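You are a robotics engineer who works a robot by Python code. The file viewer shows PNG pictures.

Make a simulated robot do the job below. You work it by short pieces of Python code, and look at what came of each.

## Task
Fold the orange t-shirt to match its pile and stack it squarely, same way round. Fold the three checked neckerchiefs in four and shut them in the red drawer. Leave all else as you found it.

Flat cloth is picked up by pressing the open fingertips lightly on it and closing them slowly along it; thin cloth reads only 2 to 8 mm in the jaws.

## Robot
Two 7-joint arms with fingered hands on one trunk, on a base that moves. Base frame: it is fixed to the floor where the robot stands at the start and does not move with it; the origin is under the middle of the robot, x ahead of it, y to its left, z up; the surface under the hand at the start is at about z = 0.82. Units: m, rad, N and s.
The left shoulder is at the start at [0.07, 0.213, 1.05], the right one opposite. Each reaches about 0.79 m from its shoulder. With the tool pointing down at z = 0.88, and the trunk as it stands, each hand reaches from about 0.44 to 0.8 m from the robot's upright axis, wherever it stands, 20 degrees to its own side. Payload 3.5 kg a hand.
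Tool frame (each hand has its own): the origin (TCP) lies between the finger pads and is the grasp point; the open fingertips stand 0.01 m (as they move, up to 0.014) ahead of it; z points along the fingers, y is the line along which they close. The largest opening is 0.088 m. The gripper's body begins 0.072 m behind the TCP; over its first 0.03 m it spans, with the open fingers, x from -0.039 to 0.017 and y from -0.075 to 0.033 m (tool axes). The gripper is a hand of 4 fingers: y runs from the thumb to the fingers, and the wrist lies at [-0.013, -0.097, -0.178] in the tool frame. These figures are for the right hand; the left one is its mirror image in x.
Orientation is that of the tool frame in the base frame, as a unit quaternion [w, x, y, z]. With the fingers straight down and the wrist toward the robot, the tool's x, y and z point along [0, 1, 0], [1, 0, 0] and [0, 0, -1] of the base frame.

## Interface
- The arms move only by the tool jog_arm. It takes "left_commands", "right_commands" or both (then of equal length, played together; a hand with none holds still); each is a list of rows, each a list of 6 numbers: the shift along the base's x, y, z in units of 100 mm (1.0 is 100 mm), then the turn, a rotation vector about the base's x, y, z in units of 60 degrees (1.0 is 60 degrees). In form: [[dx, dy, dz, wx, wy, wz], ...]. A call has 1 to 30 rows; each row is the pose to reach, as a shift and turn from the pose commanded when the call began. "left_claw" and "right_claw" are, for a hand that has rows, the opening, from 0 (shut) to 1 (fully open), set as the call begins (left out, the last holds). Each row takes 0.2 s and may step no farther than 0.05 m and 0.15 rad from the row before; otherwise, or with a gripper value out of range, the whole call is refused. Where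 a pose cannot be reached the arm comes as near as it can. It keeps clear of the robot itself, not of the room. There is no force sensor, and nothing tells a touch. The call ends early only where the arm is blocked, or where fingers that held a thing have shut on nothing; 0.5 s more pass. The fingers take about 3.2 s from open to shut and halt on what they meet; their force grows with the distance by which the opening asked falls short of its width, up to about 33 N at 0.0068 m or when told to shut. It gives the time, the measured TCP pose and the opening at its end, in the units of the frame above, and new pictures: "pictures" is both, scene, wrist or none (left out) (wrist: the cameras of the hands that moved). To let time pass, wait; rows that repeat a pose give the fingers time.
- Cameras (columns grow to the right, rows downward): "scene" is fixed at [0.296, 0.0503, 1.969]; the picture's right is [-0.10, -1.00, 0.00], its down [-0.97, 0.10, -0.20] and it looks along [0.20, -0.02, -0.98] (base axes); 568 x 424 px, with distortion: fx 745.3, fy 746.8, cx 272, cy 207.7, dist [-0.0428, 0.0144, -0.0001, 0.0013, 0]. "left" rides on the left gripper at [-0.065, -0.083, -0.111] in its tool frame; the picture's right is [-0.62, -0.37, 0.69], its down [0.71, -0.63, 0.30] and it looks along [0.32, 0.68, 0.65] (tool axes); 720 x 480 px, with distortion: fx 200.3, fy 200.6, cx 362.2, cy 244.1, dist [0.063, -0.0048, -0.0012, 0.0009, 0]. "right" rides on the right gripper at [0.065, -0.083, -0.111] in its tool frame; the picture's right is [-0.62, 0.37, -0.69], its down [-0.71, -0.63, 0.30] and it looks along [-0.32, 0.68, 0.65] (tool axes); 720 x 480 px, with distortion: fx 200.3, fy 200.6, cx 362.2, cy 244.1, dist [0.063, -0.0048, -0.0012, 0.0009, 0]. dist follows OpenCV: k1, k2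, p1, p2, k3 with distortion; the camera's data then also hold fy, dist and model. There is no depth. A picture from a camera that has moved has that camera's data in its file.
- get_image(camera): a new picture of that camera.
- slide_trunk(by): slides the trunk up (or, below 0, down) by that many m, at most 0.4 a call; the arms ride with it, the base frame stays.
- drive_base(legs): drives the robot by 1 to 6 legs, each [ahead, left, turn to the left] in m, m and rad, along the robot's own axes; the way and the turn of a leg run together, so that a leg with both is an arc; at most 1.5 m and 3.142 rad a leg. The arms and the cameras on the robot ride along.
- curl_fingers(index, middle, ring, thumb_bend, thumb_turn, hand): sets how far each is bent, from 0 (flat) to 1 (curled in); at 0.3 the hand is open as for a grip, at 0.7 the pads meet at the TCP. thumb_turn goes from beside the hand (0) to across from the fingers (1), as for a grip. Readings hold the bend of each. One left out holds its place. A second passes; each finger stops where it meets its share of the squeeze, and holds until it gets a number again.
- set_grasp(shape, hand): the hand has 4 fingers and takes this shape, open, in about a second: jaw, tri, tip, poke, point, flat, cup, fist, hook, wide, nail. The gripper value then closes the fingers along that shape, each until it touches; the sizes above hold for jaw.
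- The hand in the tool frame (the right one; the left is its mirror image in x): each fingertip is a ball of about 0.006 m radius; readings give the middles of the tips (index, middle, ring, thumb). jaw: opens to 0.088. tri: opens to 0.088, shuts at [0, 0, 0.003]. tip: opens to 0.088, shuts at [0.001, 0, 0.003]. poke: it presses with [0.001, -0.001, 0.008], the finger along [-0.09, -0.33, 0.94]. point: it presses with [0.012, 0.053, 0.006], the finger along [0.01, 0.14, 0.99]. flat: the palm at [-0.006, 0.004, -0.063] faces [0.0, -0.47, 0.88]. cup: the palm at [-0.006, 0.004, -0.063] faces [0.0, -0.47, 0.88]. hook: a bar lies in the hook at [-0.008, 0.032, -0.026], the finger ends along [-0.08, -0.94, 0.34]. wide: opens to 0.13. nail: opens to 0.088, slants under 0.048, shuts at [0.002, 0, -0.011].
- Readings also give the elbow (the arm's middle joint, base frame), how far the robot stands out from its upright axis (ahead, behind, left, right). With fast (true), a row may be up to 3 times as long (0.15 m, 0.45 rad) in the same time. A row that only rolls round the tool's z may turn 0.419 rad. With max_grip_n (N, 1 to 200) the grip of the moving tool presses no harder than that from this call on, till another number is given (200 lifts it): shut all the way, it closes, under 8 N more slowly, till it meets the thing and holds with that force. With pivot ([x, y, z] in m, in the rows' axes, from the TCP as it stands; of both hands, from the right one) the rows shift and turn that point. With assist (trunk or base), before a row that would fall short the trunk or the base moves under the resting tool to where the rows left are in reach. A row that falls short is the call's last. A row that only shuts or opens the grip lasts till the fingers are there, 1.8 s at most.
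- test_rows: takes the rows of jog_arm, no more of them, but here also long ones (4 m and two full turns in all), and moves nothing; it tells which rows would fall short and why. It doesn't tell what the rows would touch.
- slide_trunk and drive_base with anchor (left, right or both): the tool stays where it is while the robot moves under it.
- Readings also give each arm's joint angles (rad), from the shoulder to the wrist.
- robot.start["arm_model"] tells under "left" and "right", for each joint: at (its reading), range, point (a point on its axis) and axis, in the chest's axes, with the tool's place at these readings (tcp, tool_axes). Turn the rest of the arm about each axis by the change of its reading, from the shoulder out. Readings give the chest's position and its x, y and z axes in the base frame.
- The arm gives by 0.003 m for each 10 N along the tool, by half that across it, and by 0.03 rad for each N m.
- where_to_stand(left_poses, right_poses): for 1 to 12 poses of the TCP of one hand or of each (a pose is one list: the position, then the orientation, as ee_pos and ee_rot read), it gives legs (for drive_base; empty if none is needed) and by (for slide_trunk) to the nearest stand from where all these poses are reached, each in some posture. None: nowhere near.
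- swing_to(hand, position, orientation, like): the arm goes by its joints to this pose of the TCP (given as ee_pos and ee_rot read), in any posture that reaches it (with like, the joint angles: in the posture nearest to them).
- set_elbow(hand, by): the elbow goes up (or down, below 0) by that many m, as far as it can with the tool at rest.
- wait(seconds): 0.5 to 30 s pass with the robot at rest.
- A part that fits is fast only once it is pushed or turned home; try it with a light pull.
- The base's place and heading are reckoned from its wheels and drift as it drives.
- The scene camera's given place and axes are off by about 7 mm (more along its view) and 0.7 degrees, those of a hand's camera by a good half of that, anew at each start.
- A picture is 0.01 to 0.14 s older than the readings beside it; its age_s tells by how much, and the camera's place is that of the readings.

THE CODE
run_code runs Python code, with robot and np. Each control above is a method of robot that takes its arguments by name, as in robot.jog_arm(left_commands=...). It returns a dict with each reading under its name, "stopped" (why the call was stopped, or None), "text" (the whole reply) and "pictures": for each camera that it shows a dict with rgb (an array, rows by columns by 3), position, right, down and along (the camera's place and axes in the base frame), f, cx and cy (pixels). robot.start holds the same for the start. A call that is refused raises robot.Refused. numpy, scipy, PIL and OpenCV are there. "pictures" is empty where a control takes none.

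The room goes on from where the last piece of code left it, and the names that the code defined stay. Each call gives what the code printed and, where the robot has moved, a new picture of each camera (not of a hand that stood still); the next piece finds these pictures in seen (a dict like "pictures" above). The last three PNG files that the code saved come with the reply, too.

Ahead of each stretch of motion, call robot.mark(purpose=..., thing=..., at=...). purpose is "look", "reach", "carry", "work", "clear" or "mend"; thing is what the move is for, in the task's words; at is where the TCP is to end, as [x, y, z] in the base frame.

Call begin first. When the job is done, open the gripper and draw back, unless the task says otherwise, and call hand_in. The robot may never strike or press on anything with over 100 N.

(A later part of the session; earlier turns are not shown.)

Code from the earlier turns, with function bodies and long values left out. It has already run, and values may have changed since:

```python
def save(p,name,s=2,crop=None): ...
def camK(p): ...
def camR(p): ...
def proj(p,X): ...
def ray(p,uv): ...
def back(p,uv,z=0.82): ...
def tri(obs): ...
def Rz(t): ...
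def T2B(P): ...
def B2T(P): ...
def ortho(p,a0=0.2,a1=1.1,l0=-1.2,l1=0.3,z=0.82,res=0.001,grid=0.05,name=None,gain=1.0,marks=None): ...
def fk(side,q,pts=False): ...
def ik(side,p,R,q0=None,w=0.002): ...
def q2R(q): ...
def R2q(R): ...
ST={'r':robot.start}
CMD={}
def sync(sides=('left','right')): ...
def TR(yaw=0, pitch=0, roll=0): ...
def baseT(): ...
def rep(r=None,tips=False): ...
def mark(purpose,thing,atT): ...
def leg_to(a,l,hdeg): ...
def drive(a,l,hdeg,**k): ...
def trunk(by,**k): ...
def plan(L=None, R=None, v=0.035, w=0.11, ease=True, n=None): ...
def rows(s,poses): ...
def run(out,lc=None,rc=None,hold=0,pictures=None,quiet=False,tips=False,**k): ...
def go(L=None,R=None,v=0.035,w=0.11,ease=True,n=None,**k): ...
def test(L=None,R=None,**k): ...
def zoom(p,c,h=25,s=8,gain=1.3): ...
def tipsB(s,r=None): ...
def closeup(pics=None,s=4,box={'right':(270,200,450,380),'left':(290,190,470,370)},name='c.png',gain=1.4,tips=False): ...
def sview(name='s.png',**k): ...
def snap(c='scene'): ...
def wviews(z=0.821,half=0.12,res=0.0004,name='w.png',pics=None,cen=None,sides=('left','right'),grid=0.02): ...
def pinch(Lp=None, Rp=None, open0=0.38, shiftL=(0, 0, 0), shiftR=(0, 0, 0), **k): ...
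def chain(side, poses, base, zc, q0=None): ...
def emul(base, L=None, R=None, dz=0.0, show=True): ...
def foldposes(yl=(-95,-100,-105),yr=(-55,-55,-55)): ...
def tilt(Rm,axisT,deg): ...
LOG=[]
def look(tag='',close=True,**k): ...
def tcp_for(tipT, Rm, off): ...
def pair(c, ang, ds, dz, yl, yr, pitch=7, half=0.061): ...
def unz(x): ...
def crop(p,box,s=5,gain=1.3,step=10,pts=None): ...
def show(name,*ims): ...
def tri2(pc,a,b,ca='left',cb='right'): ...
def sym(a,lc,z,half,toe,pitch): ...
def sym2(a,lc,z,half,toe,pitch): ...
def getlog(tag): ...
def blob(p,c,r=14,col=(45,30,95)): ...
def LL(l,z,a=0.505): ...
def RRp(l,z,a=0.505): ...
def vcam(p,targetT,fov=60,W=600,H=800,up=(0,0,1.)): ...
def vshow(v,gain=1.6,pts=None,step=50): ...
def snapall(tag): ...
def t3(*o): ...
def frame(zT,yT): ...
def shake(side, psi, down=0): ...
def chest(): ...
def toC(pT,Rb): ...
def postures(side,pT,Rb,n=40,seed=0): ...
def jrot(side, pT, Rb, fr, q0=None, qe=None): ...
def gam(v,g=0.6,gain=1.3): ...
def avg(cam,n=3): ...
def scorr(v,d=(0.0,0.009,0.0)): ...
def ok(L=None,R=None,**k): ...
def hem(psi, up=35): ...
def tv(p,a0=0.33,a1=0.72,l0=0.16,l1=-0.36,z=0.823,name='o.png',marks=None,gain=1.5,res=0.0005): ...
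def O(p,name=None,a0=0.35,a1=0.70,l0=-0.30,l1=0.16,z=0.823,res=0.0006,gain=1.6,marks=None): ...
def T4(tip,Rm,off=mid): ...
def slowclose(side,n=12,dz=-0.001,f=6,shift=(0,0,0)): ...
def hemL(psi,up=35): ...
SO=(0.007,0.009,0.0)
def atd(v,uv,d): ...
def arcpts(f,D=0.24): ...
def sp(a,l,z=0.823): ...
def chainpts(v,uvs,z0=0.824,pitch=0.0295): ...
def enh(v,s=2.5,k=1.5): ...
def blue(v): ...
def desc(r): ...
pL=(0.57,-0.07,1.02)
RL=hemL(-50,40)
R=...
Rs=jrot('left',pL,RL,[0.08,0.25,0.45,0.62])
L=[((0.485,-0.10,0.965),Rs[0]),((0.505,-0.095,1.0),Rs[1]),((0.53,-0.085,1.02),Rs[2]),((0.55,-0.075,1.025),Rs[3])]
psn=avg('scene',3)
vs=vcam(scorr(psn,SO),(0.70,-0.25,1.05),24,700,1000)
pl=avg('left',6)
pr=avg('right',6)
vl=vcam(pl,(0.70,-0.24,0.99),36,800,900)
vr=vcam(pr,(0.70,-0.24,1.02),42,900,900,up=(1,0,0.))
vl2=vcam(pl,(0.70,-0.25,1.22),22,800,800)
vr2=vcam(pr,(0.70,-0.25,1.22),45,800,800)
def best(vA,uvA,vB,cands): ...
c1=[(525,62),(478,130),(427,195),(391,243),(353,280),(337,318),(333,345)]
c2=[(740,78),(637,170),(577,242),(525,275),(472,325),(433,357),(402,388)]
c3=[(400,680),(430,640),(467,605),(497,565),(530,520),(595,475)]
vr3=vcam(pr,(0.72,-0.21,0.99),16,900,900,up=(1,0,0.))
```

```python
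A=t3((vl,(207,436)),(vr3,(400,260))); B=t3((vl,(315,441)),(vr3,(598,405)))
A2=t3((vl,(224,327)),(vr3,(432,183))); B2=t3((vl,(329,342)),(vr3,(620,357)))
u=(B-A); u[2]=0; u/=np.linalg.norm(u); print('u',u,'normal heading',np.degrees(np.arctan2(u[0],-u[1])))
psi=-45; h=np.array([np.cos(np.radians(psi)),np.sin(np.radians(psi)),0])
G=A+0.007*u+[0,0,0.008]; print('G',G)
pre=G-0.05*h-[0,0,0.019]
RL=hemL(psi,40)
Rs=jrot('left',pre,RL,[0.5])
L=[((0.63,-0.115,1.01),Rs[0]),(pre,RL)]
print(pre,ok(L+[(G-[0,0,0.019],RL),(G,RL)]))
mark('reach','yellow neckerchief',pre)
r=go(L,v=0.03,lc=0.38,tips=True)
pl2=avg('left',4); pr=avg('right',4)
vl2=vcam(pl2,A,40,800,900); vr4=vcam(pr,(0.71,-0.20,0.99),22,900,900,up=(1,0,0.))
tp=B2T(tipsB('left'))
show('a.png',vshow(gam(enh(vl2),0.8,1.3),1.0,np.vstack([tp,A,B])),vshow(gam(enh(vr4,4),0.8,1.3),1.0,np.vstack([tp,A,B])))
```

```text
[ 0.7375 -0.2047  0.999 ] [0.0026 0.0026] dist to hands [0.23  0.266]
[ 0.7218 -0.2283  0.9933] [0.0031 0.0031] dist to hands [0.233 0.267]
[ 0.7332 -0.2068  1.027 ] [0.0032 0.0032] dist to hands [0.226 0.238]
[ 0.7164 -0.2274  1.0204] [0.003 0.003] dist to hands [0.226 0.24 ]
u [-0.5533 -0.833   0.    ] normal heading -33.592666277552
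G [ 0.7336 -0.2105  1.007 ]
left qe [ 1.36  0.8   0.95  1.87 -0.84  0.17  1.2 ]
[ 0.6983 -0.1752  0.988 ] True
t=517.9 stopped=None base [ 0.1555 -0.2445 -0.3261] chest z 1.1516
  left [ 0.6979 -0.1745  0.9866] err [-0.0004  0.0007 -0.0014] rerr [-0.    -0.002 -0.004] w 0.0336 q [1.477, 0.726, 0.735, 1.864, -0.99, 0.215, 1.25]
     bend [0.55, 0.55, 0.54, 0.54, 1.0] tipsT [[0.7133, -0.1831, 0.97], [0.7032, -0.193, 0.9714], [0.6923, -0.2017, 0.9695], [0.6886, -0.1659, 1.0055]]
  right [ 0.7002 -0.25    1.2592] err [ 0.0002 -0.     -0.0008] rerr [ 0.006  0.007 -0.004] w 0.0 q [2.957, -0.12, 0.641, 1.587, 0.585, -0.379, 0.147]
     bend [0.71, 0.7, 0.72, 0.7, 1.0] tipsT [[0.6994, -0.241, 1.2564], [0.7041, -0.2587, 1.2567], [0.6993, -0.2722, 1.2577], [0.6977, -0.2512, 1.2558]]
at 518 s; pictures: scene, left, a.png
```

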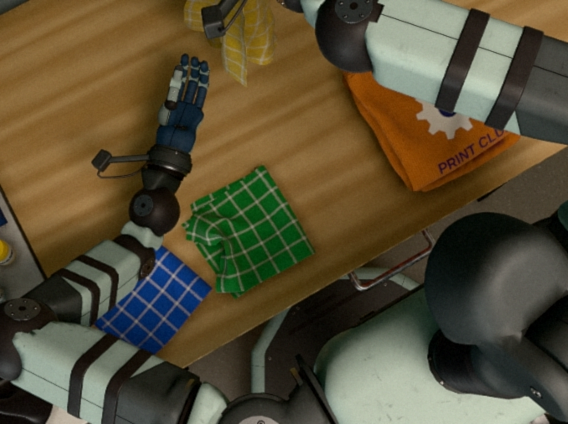

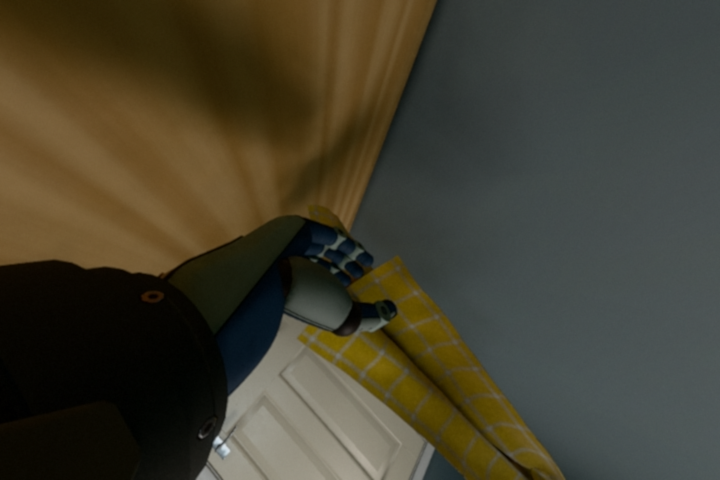

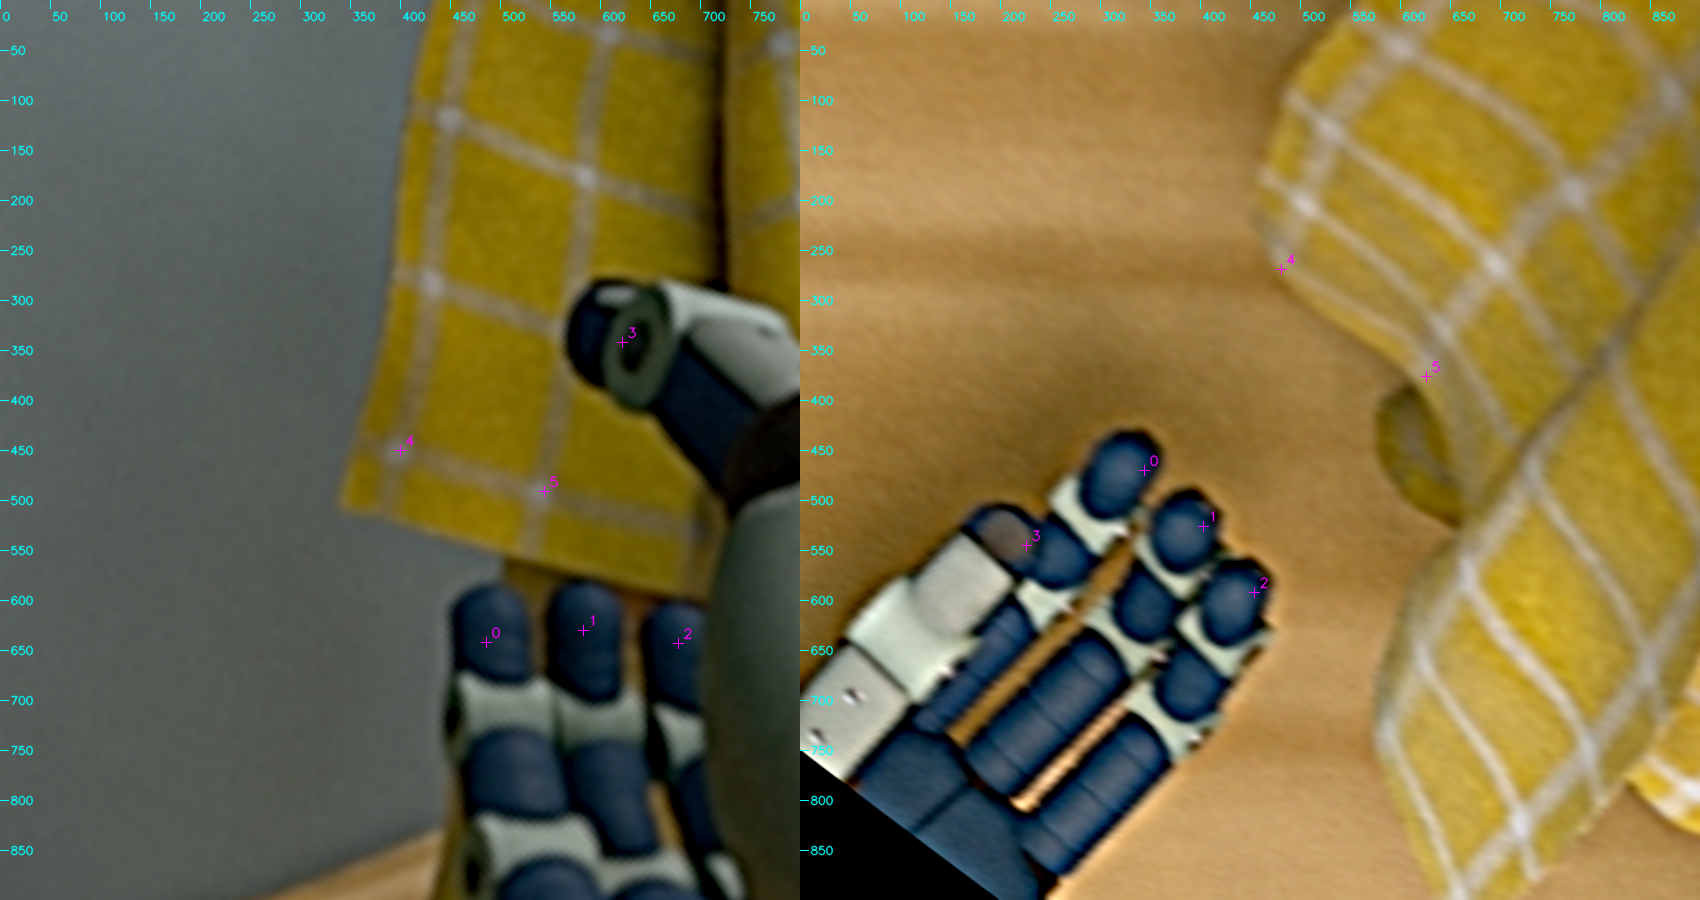

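```python
G2=G+np.array([0.0,-0.002,0.001])
mark('reach','yellow neckerchief',G2)
r=go([(G2-0.006*h-[0,0,0.019],RL),(G2-[0,0,0.012],RL),(G2,RL)],v=0.014,quiet=True)
r=run({'left':[CMD['left']]*7},lc=0,max_grip_n=12,tips=True)
pl2=avg('left',4); pr=avg('right',4)
vl2=vcam(pl2,A,40,800,900); vr4=vcam(pr,(0.71,-0.20,0.99),22,900,900,up=(1,0,0.))
show('a.png',vshow(gam(enh(vl2),0.8,1.3),1.0),vshow(gam(enh(vr4,4),0.8,1.3),1.0))
```

```text
t=522.9 stopped=None base [ 0.1555 -0.2445 -0.3261] chest z 1.1516
  left [ 0.7332 -0.212   1.0071] err [-0.0004  0.0005 -0.0009] rerr [ 0.002 -0.004 -0.006] w 0.0 q [1.518, 0.611, 0.81, 1.759, -0.887, 0.286, 1.365]
     bend [0.71, 0.71, 0.72, 0.7, 1.0] tipsT [[0.7406, -0.2075, 1.0084], [0.728, -0.221, 1.0105], [0.7166, -0.2274, 1.0083], [0.732, -0.211, 1.0135]]
  right [ 0.7003 -0.2503  1.2591] err [ 0.0003 -0.0003 -0.0009] rerr [ 0.006  0.007 -0.004] w 0.0 q [2.957, -0.12, 0.641, 1.587, 0.585, -0.379, 0.147]
     bend [0.71, 0.7, 0.72, 0.7, 1.0] tipsT [[0.6995, -0.2413, 1.2563], [0.7042, -0.259, 1.2566], [0.6994, -0.2725, 1.2576], [0.6978, -0.2515, 1.2557]]
at 525 s; pictures: scene, left, a.png
```

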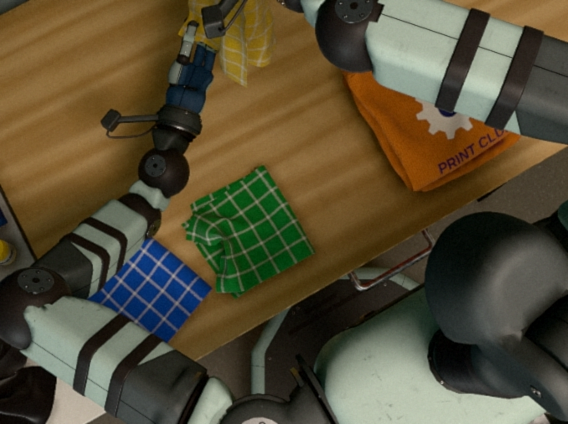

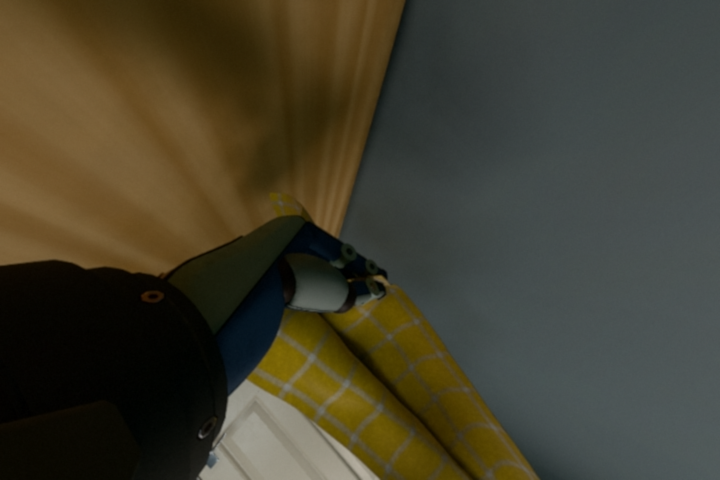

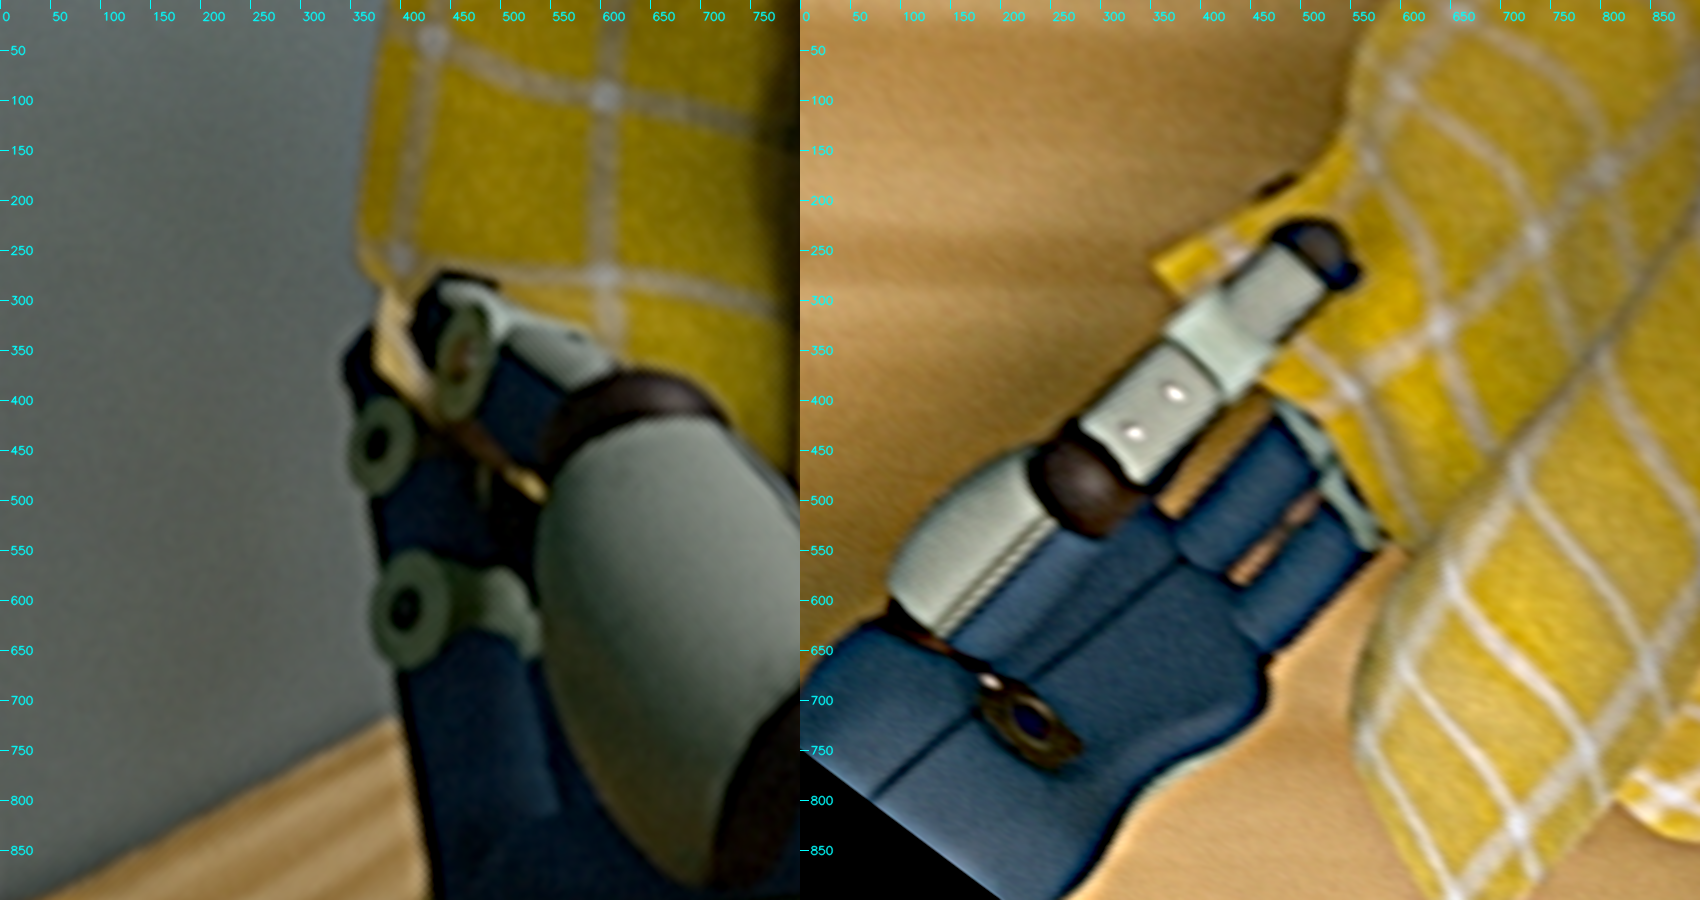

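```python
pL0=B2T(CMD['left'][0]); pR0=B2T(CMD['right'][0])
pL1=np.array([0.79,-0.045,1.17]); pR1=np.array([0.79,-0.292,1.17])
SL=shake('left',-62,22); SR=shake('right',62,22)
fr=[0.25,0.5,0.75]
RLs=jrot('left',pL1,SL,fr)+[SL]; RRs=jrot('right',pR1,SR,fr)+[SR]
L=[];R=[]
d0=(pL0-pR0)/np.linalg.norm(pL0-pR0); d1=(pL1-pR1)/np.linalg.norm(pL1-pR1); om=np.arccos(d0@d1)
for f,ln,a,b in zip(fr+[1],[0.245,0.238,0.24,0.247],RLs,RRs):
    d=(np.sin((1-f)*om)*d0+np.sin(f*om)*d1)/np.sin(om); m=(pL0+pR0)/2*(1-f)+(pL1+pR1)/2*f+np.array([0,0,0.015*np.sin(np.pi*f)])
    L.append((m+d*ln/2,a)); R.append((m-d*ln/2,b)); print(np.round(L[-1][0],3),np.round(R[-1][0],3),np.round(B2T(a[:,2]),2),np.round(B2T(b[:,2]),2))
good=ok(L,R); print(good)
if good:
    mark('work','yellow neckerchief',pL1)
    r=go(L,R,v=0.03)
    pl=avg('left',3); pr=avg('right',3); psn=avg('scene',3); LOG.append(('yellow spread',dict(left=pl,right=pr,scene=psn),ST['r']))
    vl=vcam(pl,(0.79,-0.19,1.03),100,800,900); vr=vcam(pr,(0.79,-0.19,1.03),100,800,900)
    show('a.png',vshow(gam(vl,0.8,1.3),1.0),vshow(gam(vr,0.8,1.3),1.0))
```

```text
left qe [ 2.59  0.7   0.32  1.76 -0.11  0.11  0.46]
right qe [2.43 0.45 0.68 1.78 0.17 0.36 0.68]
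[ 0.749 -0.157  1.047] [ 0.721 -0.275  1.26 ] [ 0.36 -0.8   0.48] [ 0.33  0.26 -0.91]
[ 0.764 -0.11   1.09 ] [ 0.743 -0.29   1.244] [ 0.28 -0.94  0.2 ] [ 0.33  0.51 -0.79]
[ 0.777 -0.072  1.13 ] [ 0.766 -0.297  1.213] [ 0.32 -0.94 -0.11] [ 0.36  0.71 -0.61]
[ 0.79  -0.045  1.17 ] [ 0.79  -0.292  1.17 ] [ 0.44 -0.82 -0.37] [ 0.44  0.82 -0.37]
True
t=529.6 stopped=None base [ 0.1555 -0.2445 -0.3261] chest z 1.1512
  left [ 0.7902 -0.0441  1.1691] err [ 0.0002  0.0009 -0.0009] rerr [ 0.002  0.002 -0.   ] w 0.0 q [2.616, 0.667, 0.26, 1.777, -0.157, 0.117, 0.487]
  right [ 0.7906 -0.2928  1.1698] err [ 0.0006 -0.0008 -0.0002] rerr [ 0.004  0.    -0.001] w 0.0 q [2.396, 0.504, 0.759, 1.799, 0.23, 0.377, 0.634]
at 534 s; pictures: scene, right, left, a.png
```

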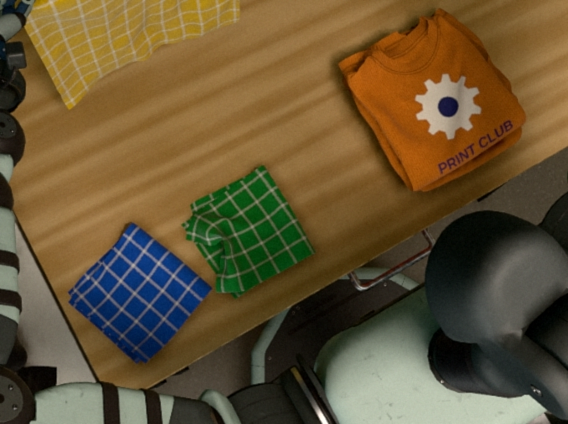

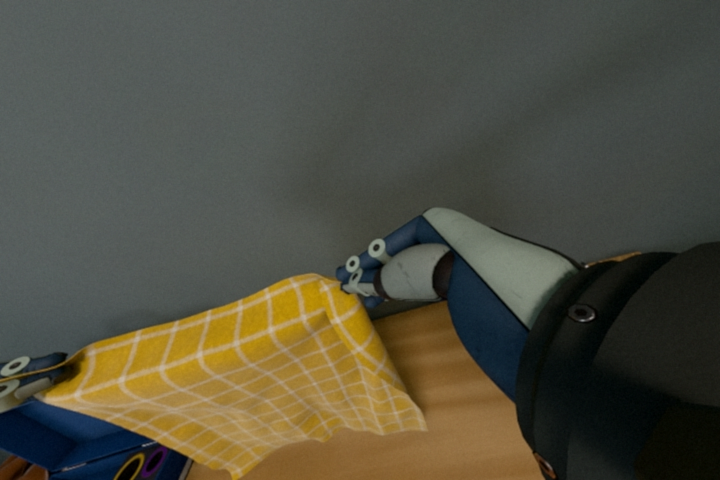

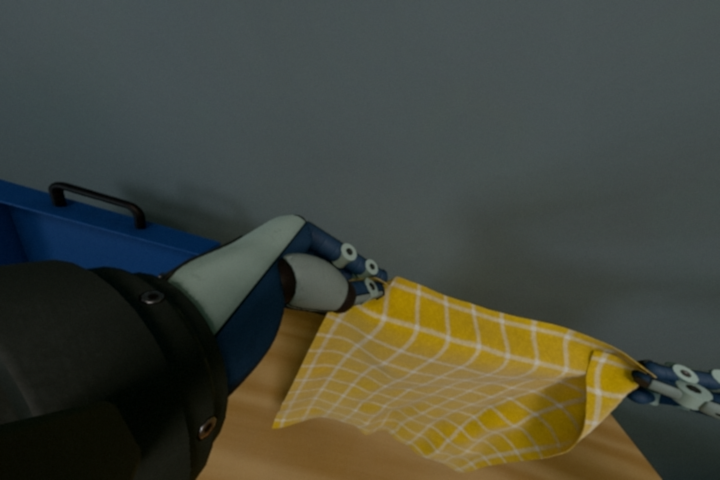

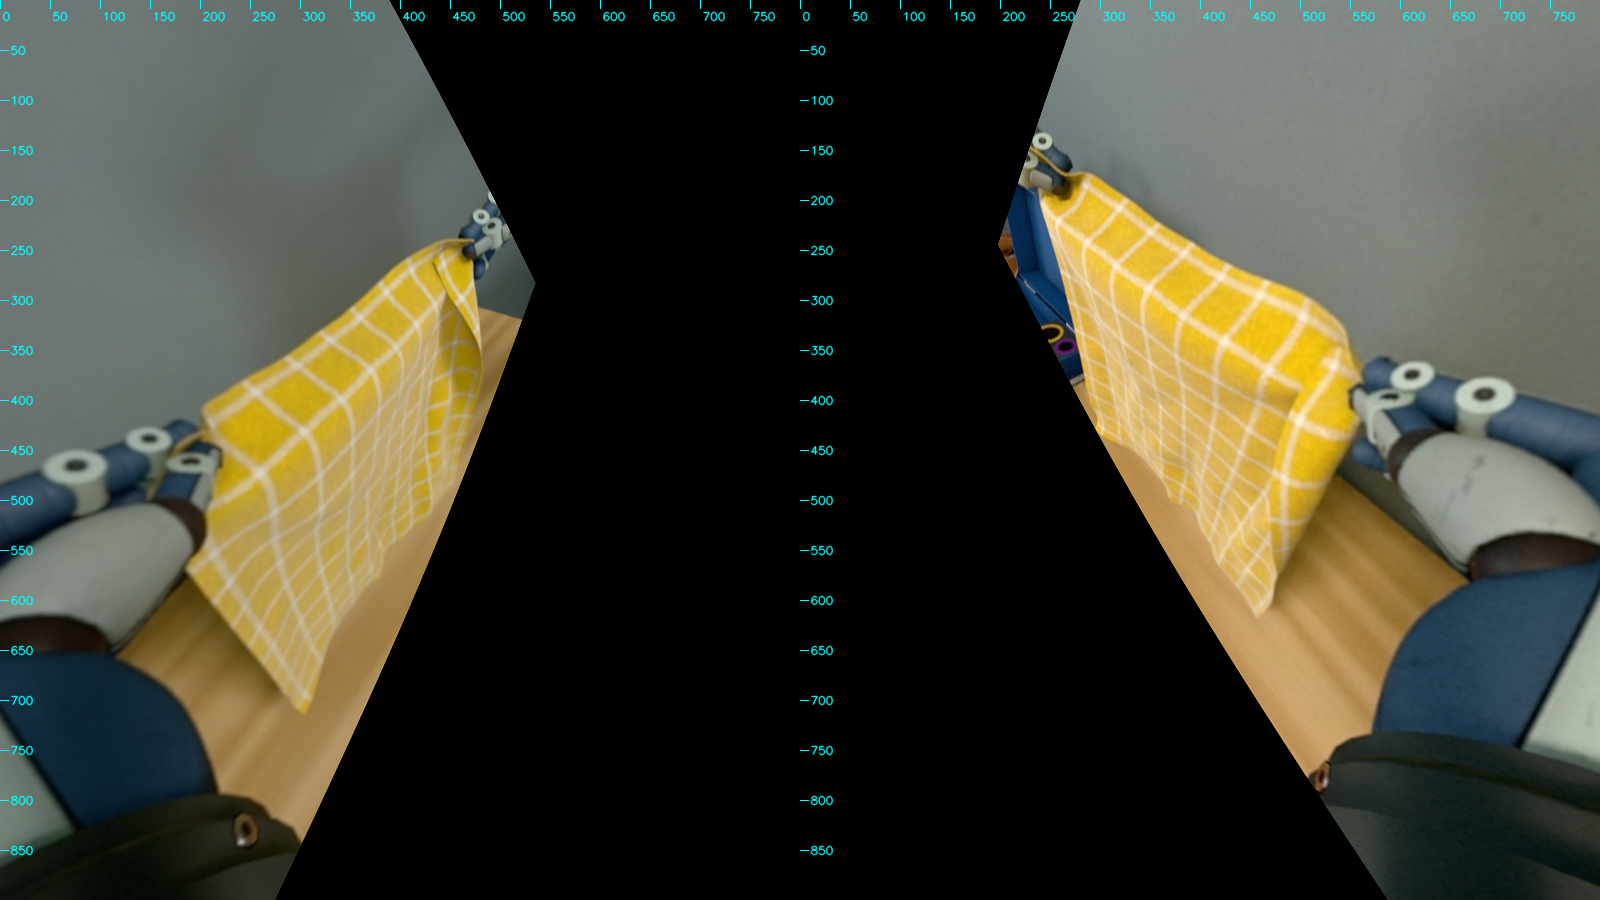

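```python
ps=scorr(psn,SO)
BLc=t3((pl,(275,428)),(ps,(72,107)))
BRc=t3((pr,(426,430)),(ps,(240,22)))
print('hem in scene', np.round(B2T(back(ps,[(72,107),(85,92),(100,77),(130,66),(150,58),(160,46),(200,36),(210,28),(240,22)],0.875)),3))
vr=vcam(pr,(0.79,-0.27,1.0),60,900,900); vl=vcam(pl,(0.79,-0.27,1.05),45,700,900)
show('a.png',vshow(gam(enh(vl),0.8,1.1),1.0),vshow(gam(enh(vr),0.8,1.1),1.0))
```

```text
[ 0.7662 -0.007   0.8944] [0.0024 0.0024] dist to hands [0.278 0.398]
[ 0.7721 -0.2965  0.8758] [0.0034 0.0034] dist to hands [0.387 0.295]
hem in scene [[ 0.774 -0.003  0.875]
 [ 0.786 -0.032  0.875]
 [ 0.797 -0.063  0.875]
 [ 0.79  -0.113  0.875]
 [ 0.786 -0.146  0.875]
 [ 0.796 -0.169  0.875]
 [ 0.78  -0.232  0.875]
 [ 0.784 -0.252  0.875]
 [ 0.77  -0.299  0.875]]
at 534 s; pictures: a.png
```

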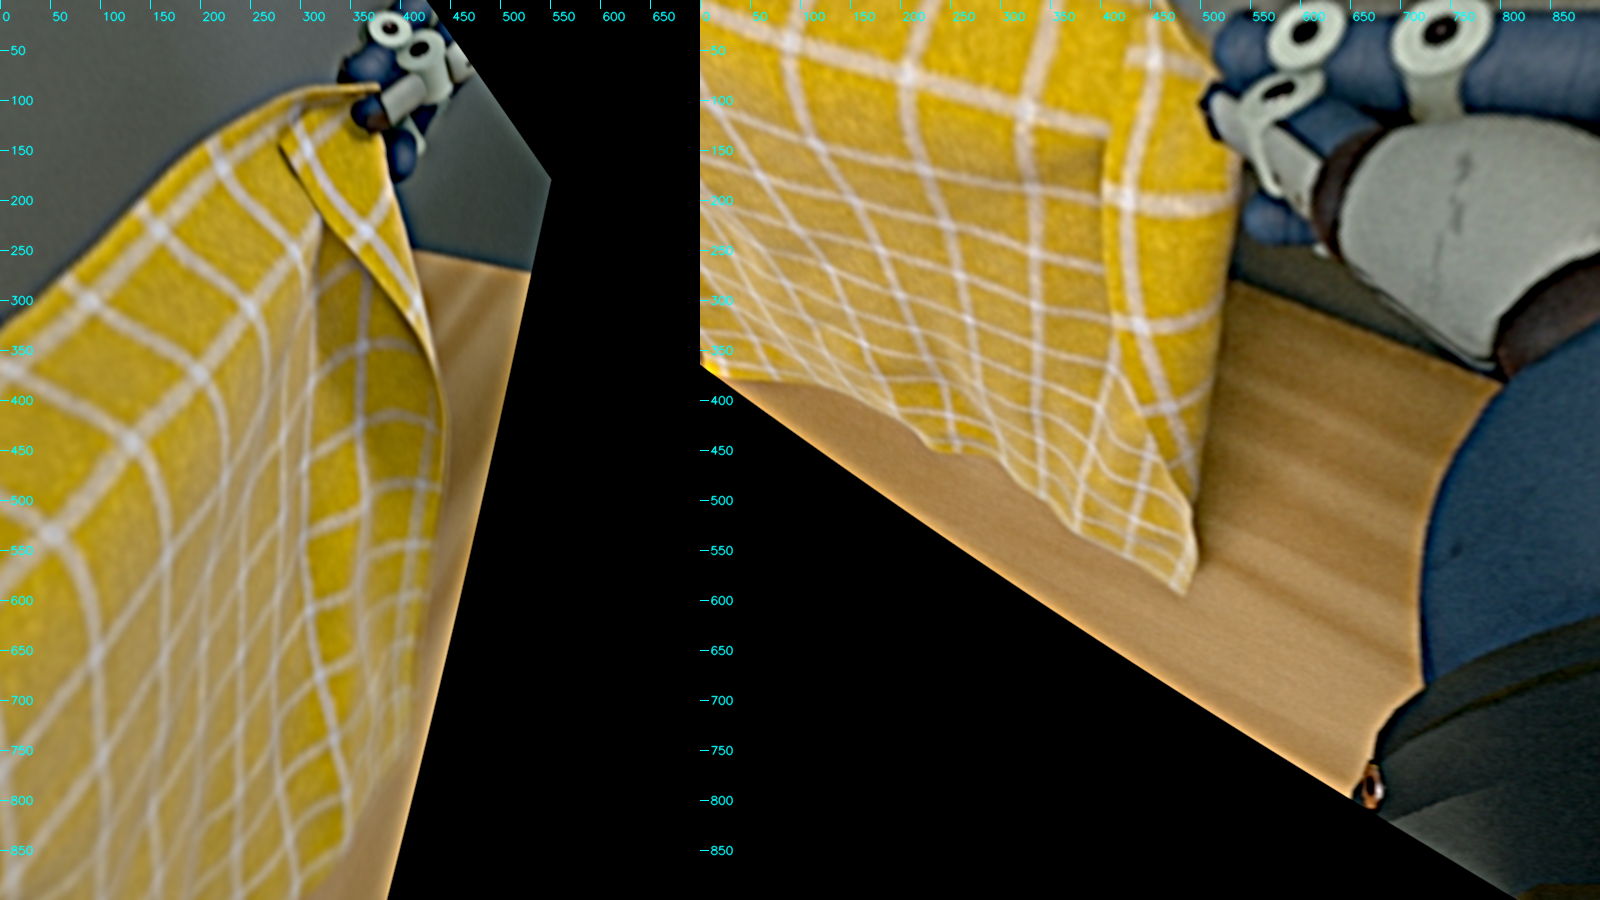

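```python
wp=[(0.842,1.124,62,22),(0.832,1.088,64,23),(0.76,1.06,72,26),(0.67,1.013,81,30),(0.59,0.953,88,33)]
L=[((a,-0.05,z),shake('left',-p,d)) for a,z,p,d in wp]; R=[((a,-0.305,z+0.006),shake('right',p,d)) for a,z,p,d in wp]
good=ok(L,R); print(good)
if good:
    mark('work','yellow neckerchief',L[-1][0])
    r=go(L,R,v=0.02)
    pl=avg('left',3); pr=avg('right',3); psn=avg('scene',3); LOG.append(('yellow half laid',dict(left=pl,right=pr,scene=psn),ST['r']))
    k=dict(a0=0.55,a1=0.9,l0=-0.40,l1=0.05,res=0.0008)
    show('a.png',O(gam(pl,0.8,1.2),None,gain=1.0,**k),O(scorr(psn,SO),None,gain=1.3,**k),O(gam(pr,0.8,1.2),None,gain=1.0,**k))
```

```text
True
t=543.3 stopped=None base [ 0.1555 -0.2445 -0.3261] chest z 1.1522
  left [ 0.5894 -0.0513  0.9527] err [-0.0006 -0.0013 -0.0003] rerr [-0.001 -0.003  0.004] w 0.0 q [2.463, 0.953, -0.199, 2.211, -0.602, 0.005, -0.466]
  right [ 0.5894 -0.3052  0.9579] err [-0.0006 -0.0002 -0.0011] rerr [ 0.007  0.001 -0.001] w 0.0 q [2.101, 0.84, 0.398, 2.33, -0.401, 0.433, -0.394]
at 548 s; pictures: scene, right, left, a.png
```

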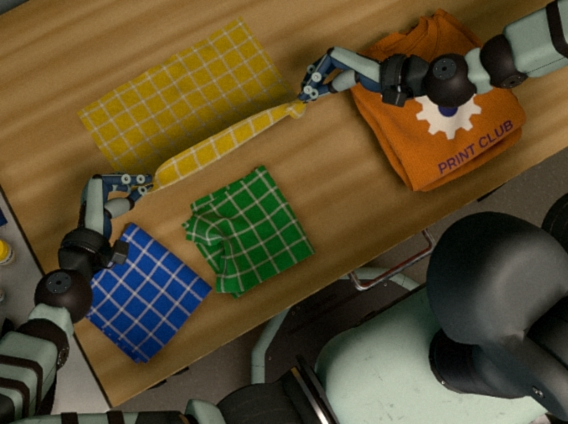

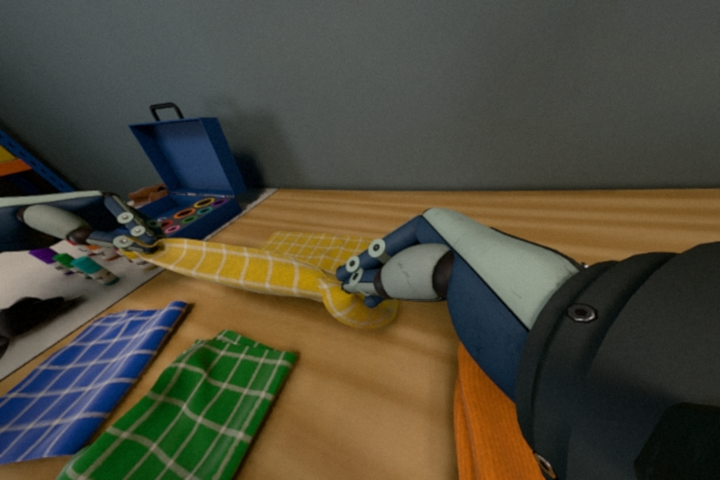

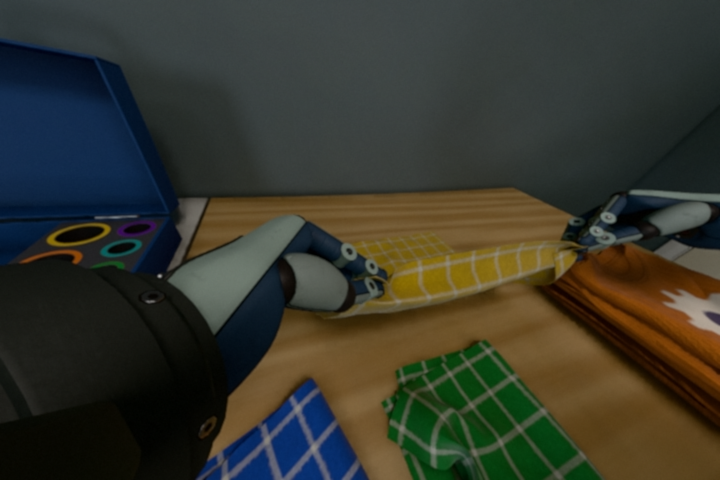

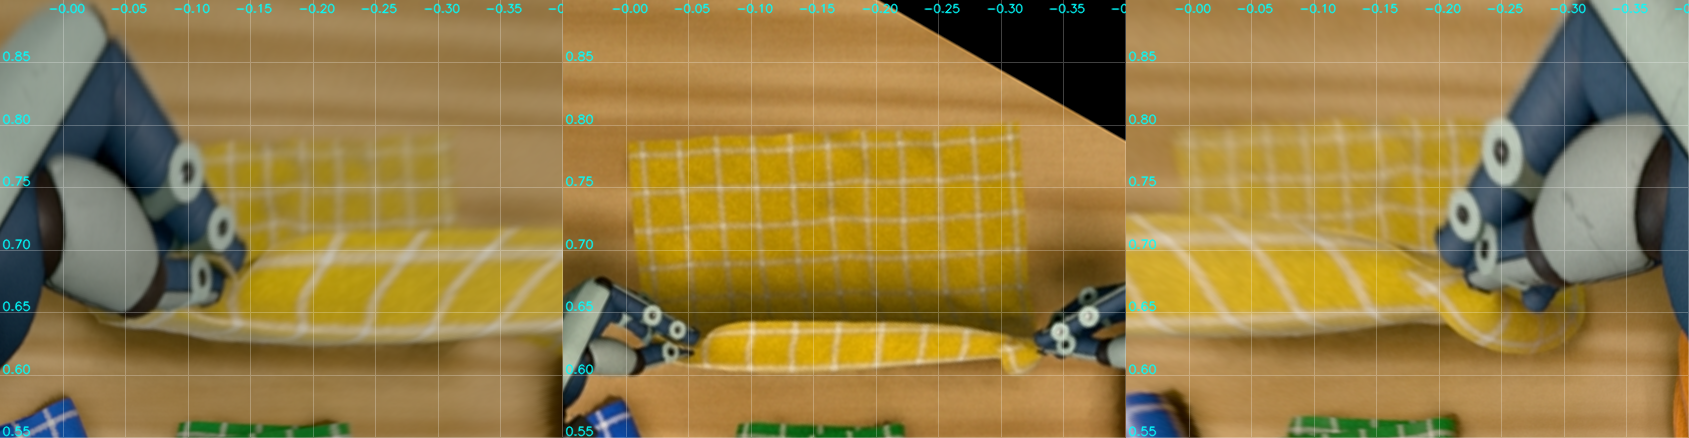

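```python
wpL=[(0.65,-0.042,0.957,86,36),(0.715,-0.033,0.925,82,43),(0.755,-0.026,0.875,78,50),(0.765,-0.025,0.849,77,52)]
wpR=[(0.66,-0.294,0.962,86,36),(0.73,-0.284,0.93,82,43),(0.772,-0.277,0.88,78,50),(0.782,-0.276,0.853,77,52)]
L=[((a,l,z),shake('left',-p,d)) for a,l,z,p,d in wpL]; R=[((a,l,z),shake('right',p,d)) for a,l,z,p,d in wpR]
good=ok(L,R); print(good)
if good:
    mark('work','yellow neckerchief',L[-1][0])
    r=go(L,R,v=0.02,tips=True)
    pl=avg('left',3); pr=avg('right',3); psn=avg('scene',3)
    k=dict(a0=0.58,a1=0.86,l0=-0.38,l1=0.05,res=0.0007)
    show('a.png',O(gam(pl,0.8,1.2),None,gain=1.0,**k),O(scorr(psn,SO),None,gain=1.3,**k),O(gam(pr,0.8,1.2),None,gain=1.0,**k))
```

```text
True
t=555.1 stopped=None base [ 0.1555 -0.2445 -0.3261] chest z 1.1521
  left [ 0.765  -0.0256  0.848 ] err [ 0.     -0.0006 -0.001 ] rerr [ 0.003  0.    -0.001] w 0.0 q [1.934, 0.538, 0.19, 1.536, -0.358, 0.166, -0.052]
     bend [0.7, 0.71, 0.72, 0.7, 1.0] tipsT [[0.7671, -0.0334, 0.8513], [0.7632, -0.0201, 0.8392], [0.7596, -0.0087, 0.834], [0.7601, -0.0285, 0.8445]]
  right [ 0.782  -0.2758  0.8521] err [ 0.      0.0002 -0.0009] rerr [ 0.012  0.001 -0.003] w 0.0 q [1.824, 0.234, 0.567, 1.482, 0.03, 0.351, 0.157]
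     bend [0.71, 0.7, 0.72, 0.7, 1.0] tipsT [[0.7822, -0.2676, 0.8561], [0.7838, -0.2802, 0.8422], [0.777, -0.2918, 0.8375], [0.7794, -0.2736, 0.8489]]
at 559 s; pictures: scene, right, left, a.png
```

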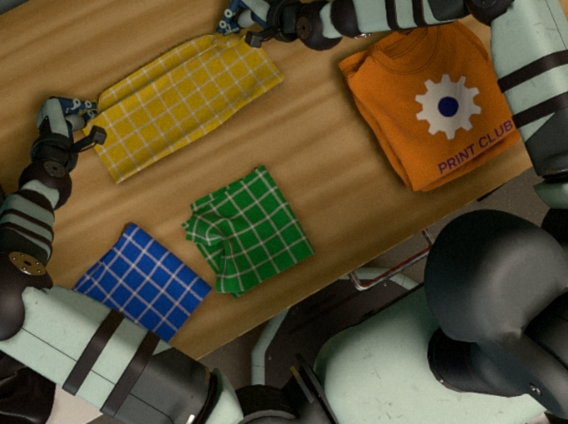

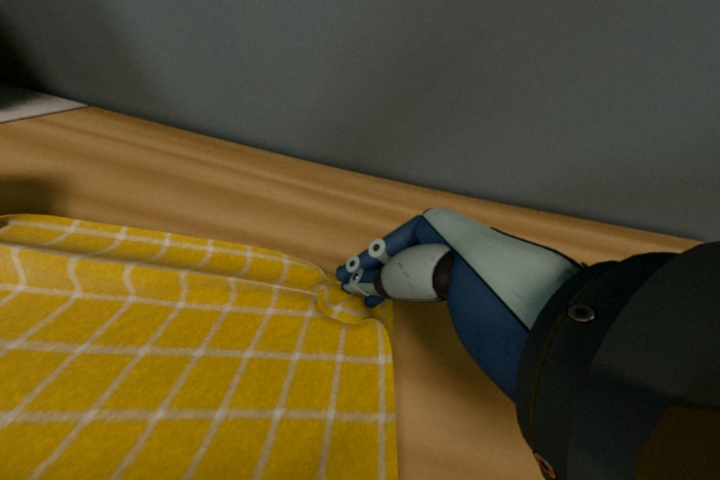

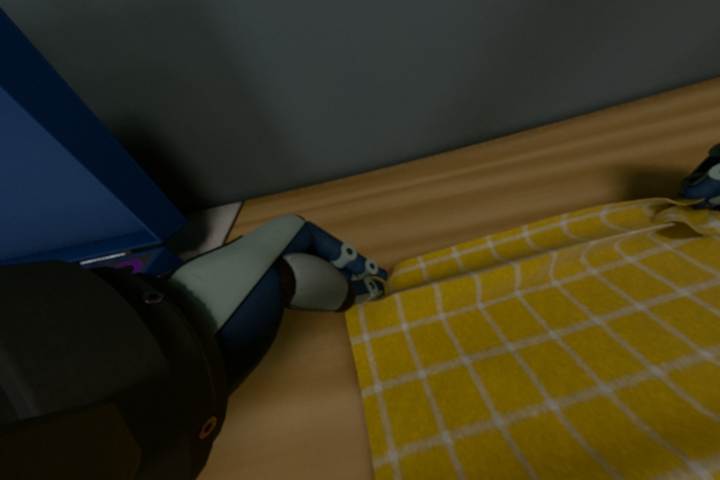

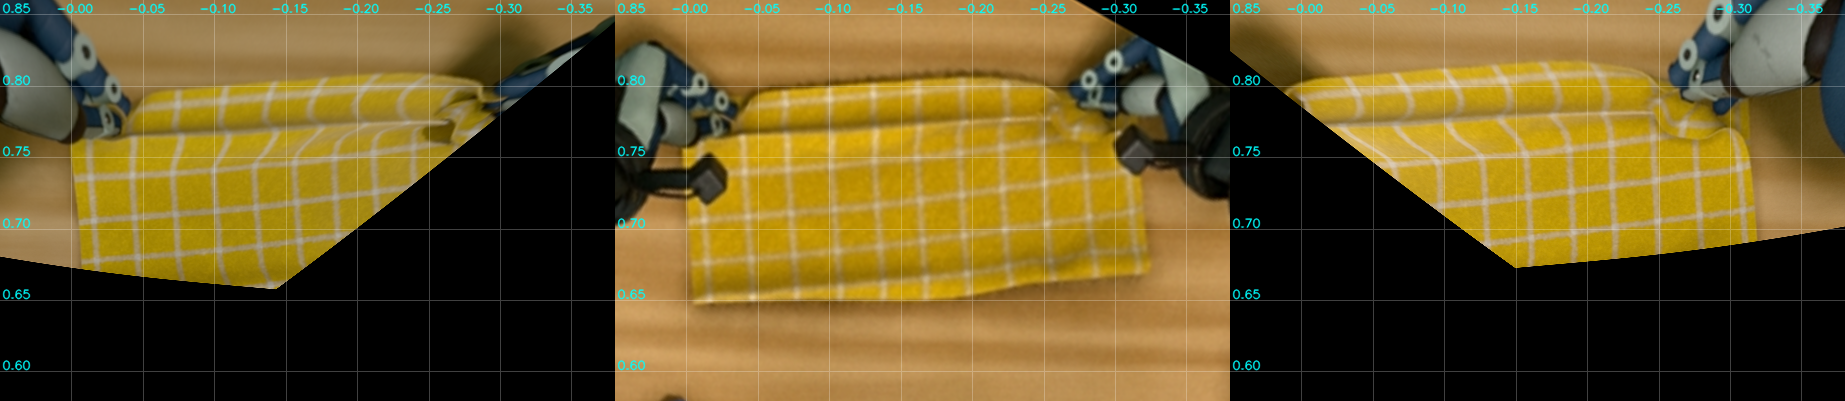

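```python
wpL=[(0.725,-0.03,0.915,81,45),(0.65,-0.04,0.953,86,37),(0.668,-0.038,0.928,85,39),(0.712,-0.031,0.898,81,45),(0.742,-0.026,0.869,78,50),(0.751,-0.025,0.849,77,52)]
wpR=[(0.735,-0.282,0.92,81,45),(0.655,-0.292,0.957,86,37),(0.672,-0.29,0.93,85,39),(0.716,-0.283,0.90,81,45),(0.746,-0.278,0.872,78,50),(0.756,-0.277,0.853,77,52)]
L=[((a,l,z),shake('left',-p,d)) for a,l,z,p,d in wpL]; R=[((a,l,z),shake('right',p,d)) for a,l,z,p,d in wpR]
good=ok(L,R); print(good)
if good:
    mark('mend','yellow neckerchief',L[-1][0])
    r=go(L,R,v=0.02)
    pl=avg('left',3); pr=avg('right',3); psn=avg('scene',3)
    k=dict(a0=0.58,a1=0.86,l0=-0.38,l1=0.05,res=0.0007)
    show('a.png',O(gam(pl,0.8,1.2),None,gain=1.0,**k),O(scorr(psn,SO),None,gain=1.3,**k),O(gam(pr,0.8,1.2),None,gain=1.0,**k))
```

```text
True
t=567.3 stopped=None base [ 0.1555 -0.2445 -0.3261] chest z 1.1521
  left [ 0.7508 -0.0256  0.8476] err [-0.0002 -0.0006 -0.0014] rerr [ 0.002 -0.002  0.002] w 0.0 q [1.953, 0.571, 0.194, 1.604, -0.353, 0.199, -0.096]
  right [ 0.7561 -0.276   0.8517] err [ 0.0001  0.001  -0.0013] rerr [ 0.008 -0.004 -0.002] w 0.0 q [1.85, 0.269, 0.572, 1.609, 0.037, 0.442, 0.136]
at 572 s; pictures: scene, right, left, a.png
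```

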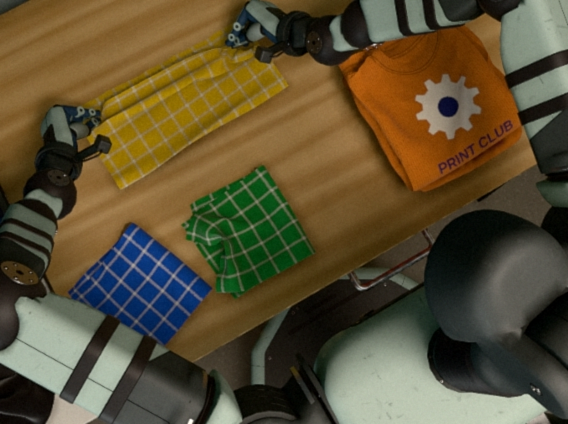

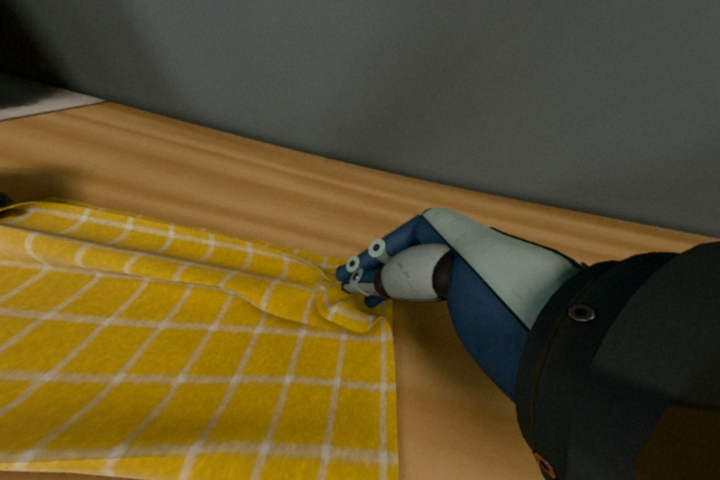

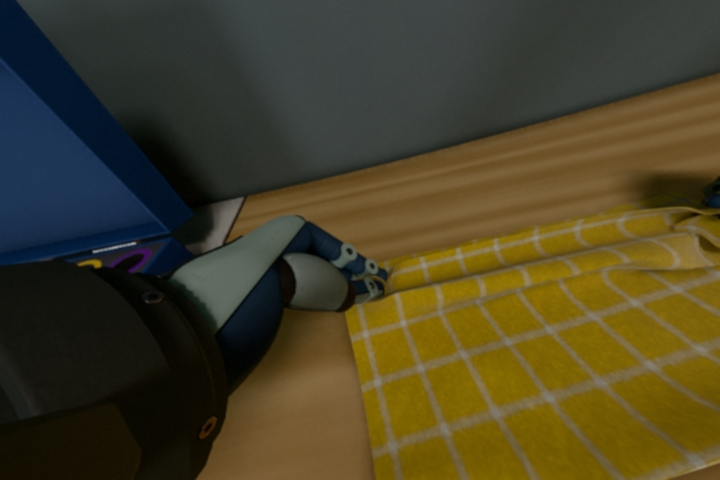

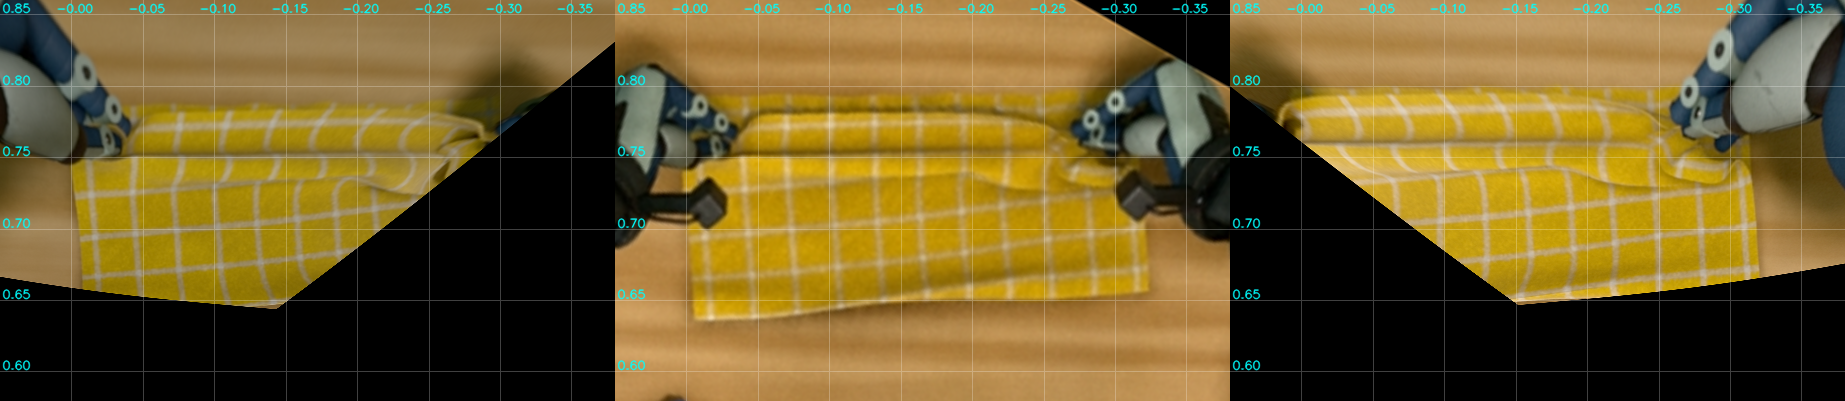

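```python
mark('clear','yellow neckerchief',(0.775,0.0,0.93))
RLc=CMD['left'][1]; RRc=CMD['right'][1]
r=go([((0.772,-0.02,0.85),RLc)],[((0.785,-0.284,0.854),RRc)],n=7,ease=False,lc=0.45,rc=0.45,quiet=True)
r=go([((0.777,0.0,0.87),RLc),((0.765,0.01,0.93),shake('left',-84,65))],[((0.79,-0.305,0.872),RRc),((0.77,-0.32,0.935),shake('right',84,65))],v=0.025)
pl=avg('left',3); pr=avg('right',3); psn=avg('scene',3)
k=dict(a0=0.58,a1=0.86,l0=-0.38,l1=0.05,res=0.0007)
show('a.png',O(gam(pl,0.8,1.2),None,gain=1.0,**k),O(scorr(psn,SO),None,gain=1.3,**k),O(gam(pr,0.8,1.2),None,gain=1.0,**k))
```

```text
t=575.9 stopped=None base [ 0.1555 -0.2445 -0.3261] chest z 1.1521
  left [0.765  0.0103 0.9285] err [-0.      0.0003 -0.0015] rerr [0.001 0.003 0.005] w 0.0386 q [2.243, 0.482, 0.072, 1.592, -0.19, -0.061, -0.12]
  right [ 0.7699 -0.3205  0.9339] err [-0.0001 -0.0005 -0.0011] rerr [ 0.002  0.006 -0.004] w 0.0391 q [2.145, 0.264, 0.508, 1.621, 0.204, 0.113, 0.079]
at 576 s; pictures: scene, right, left, a.png
```

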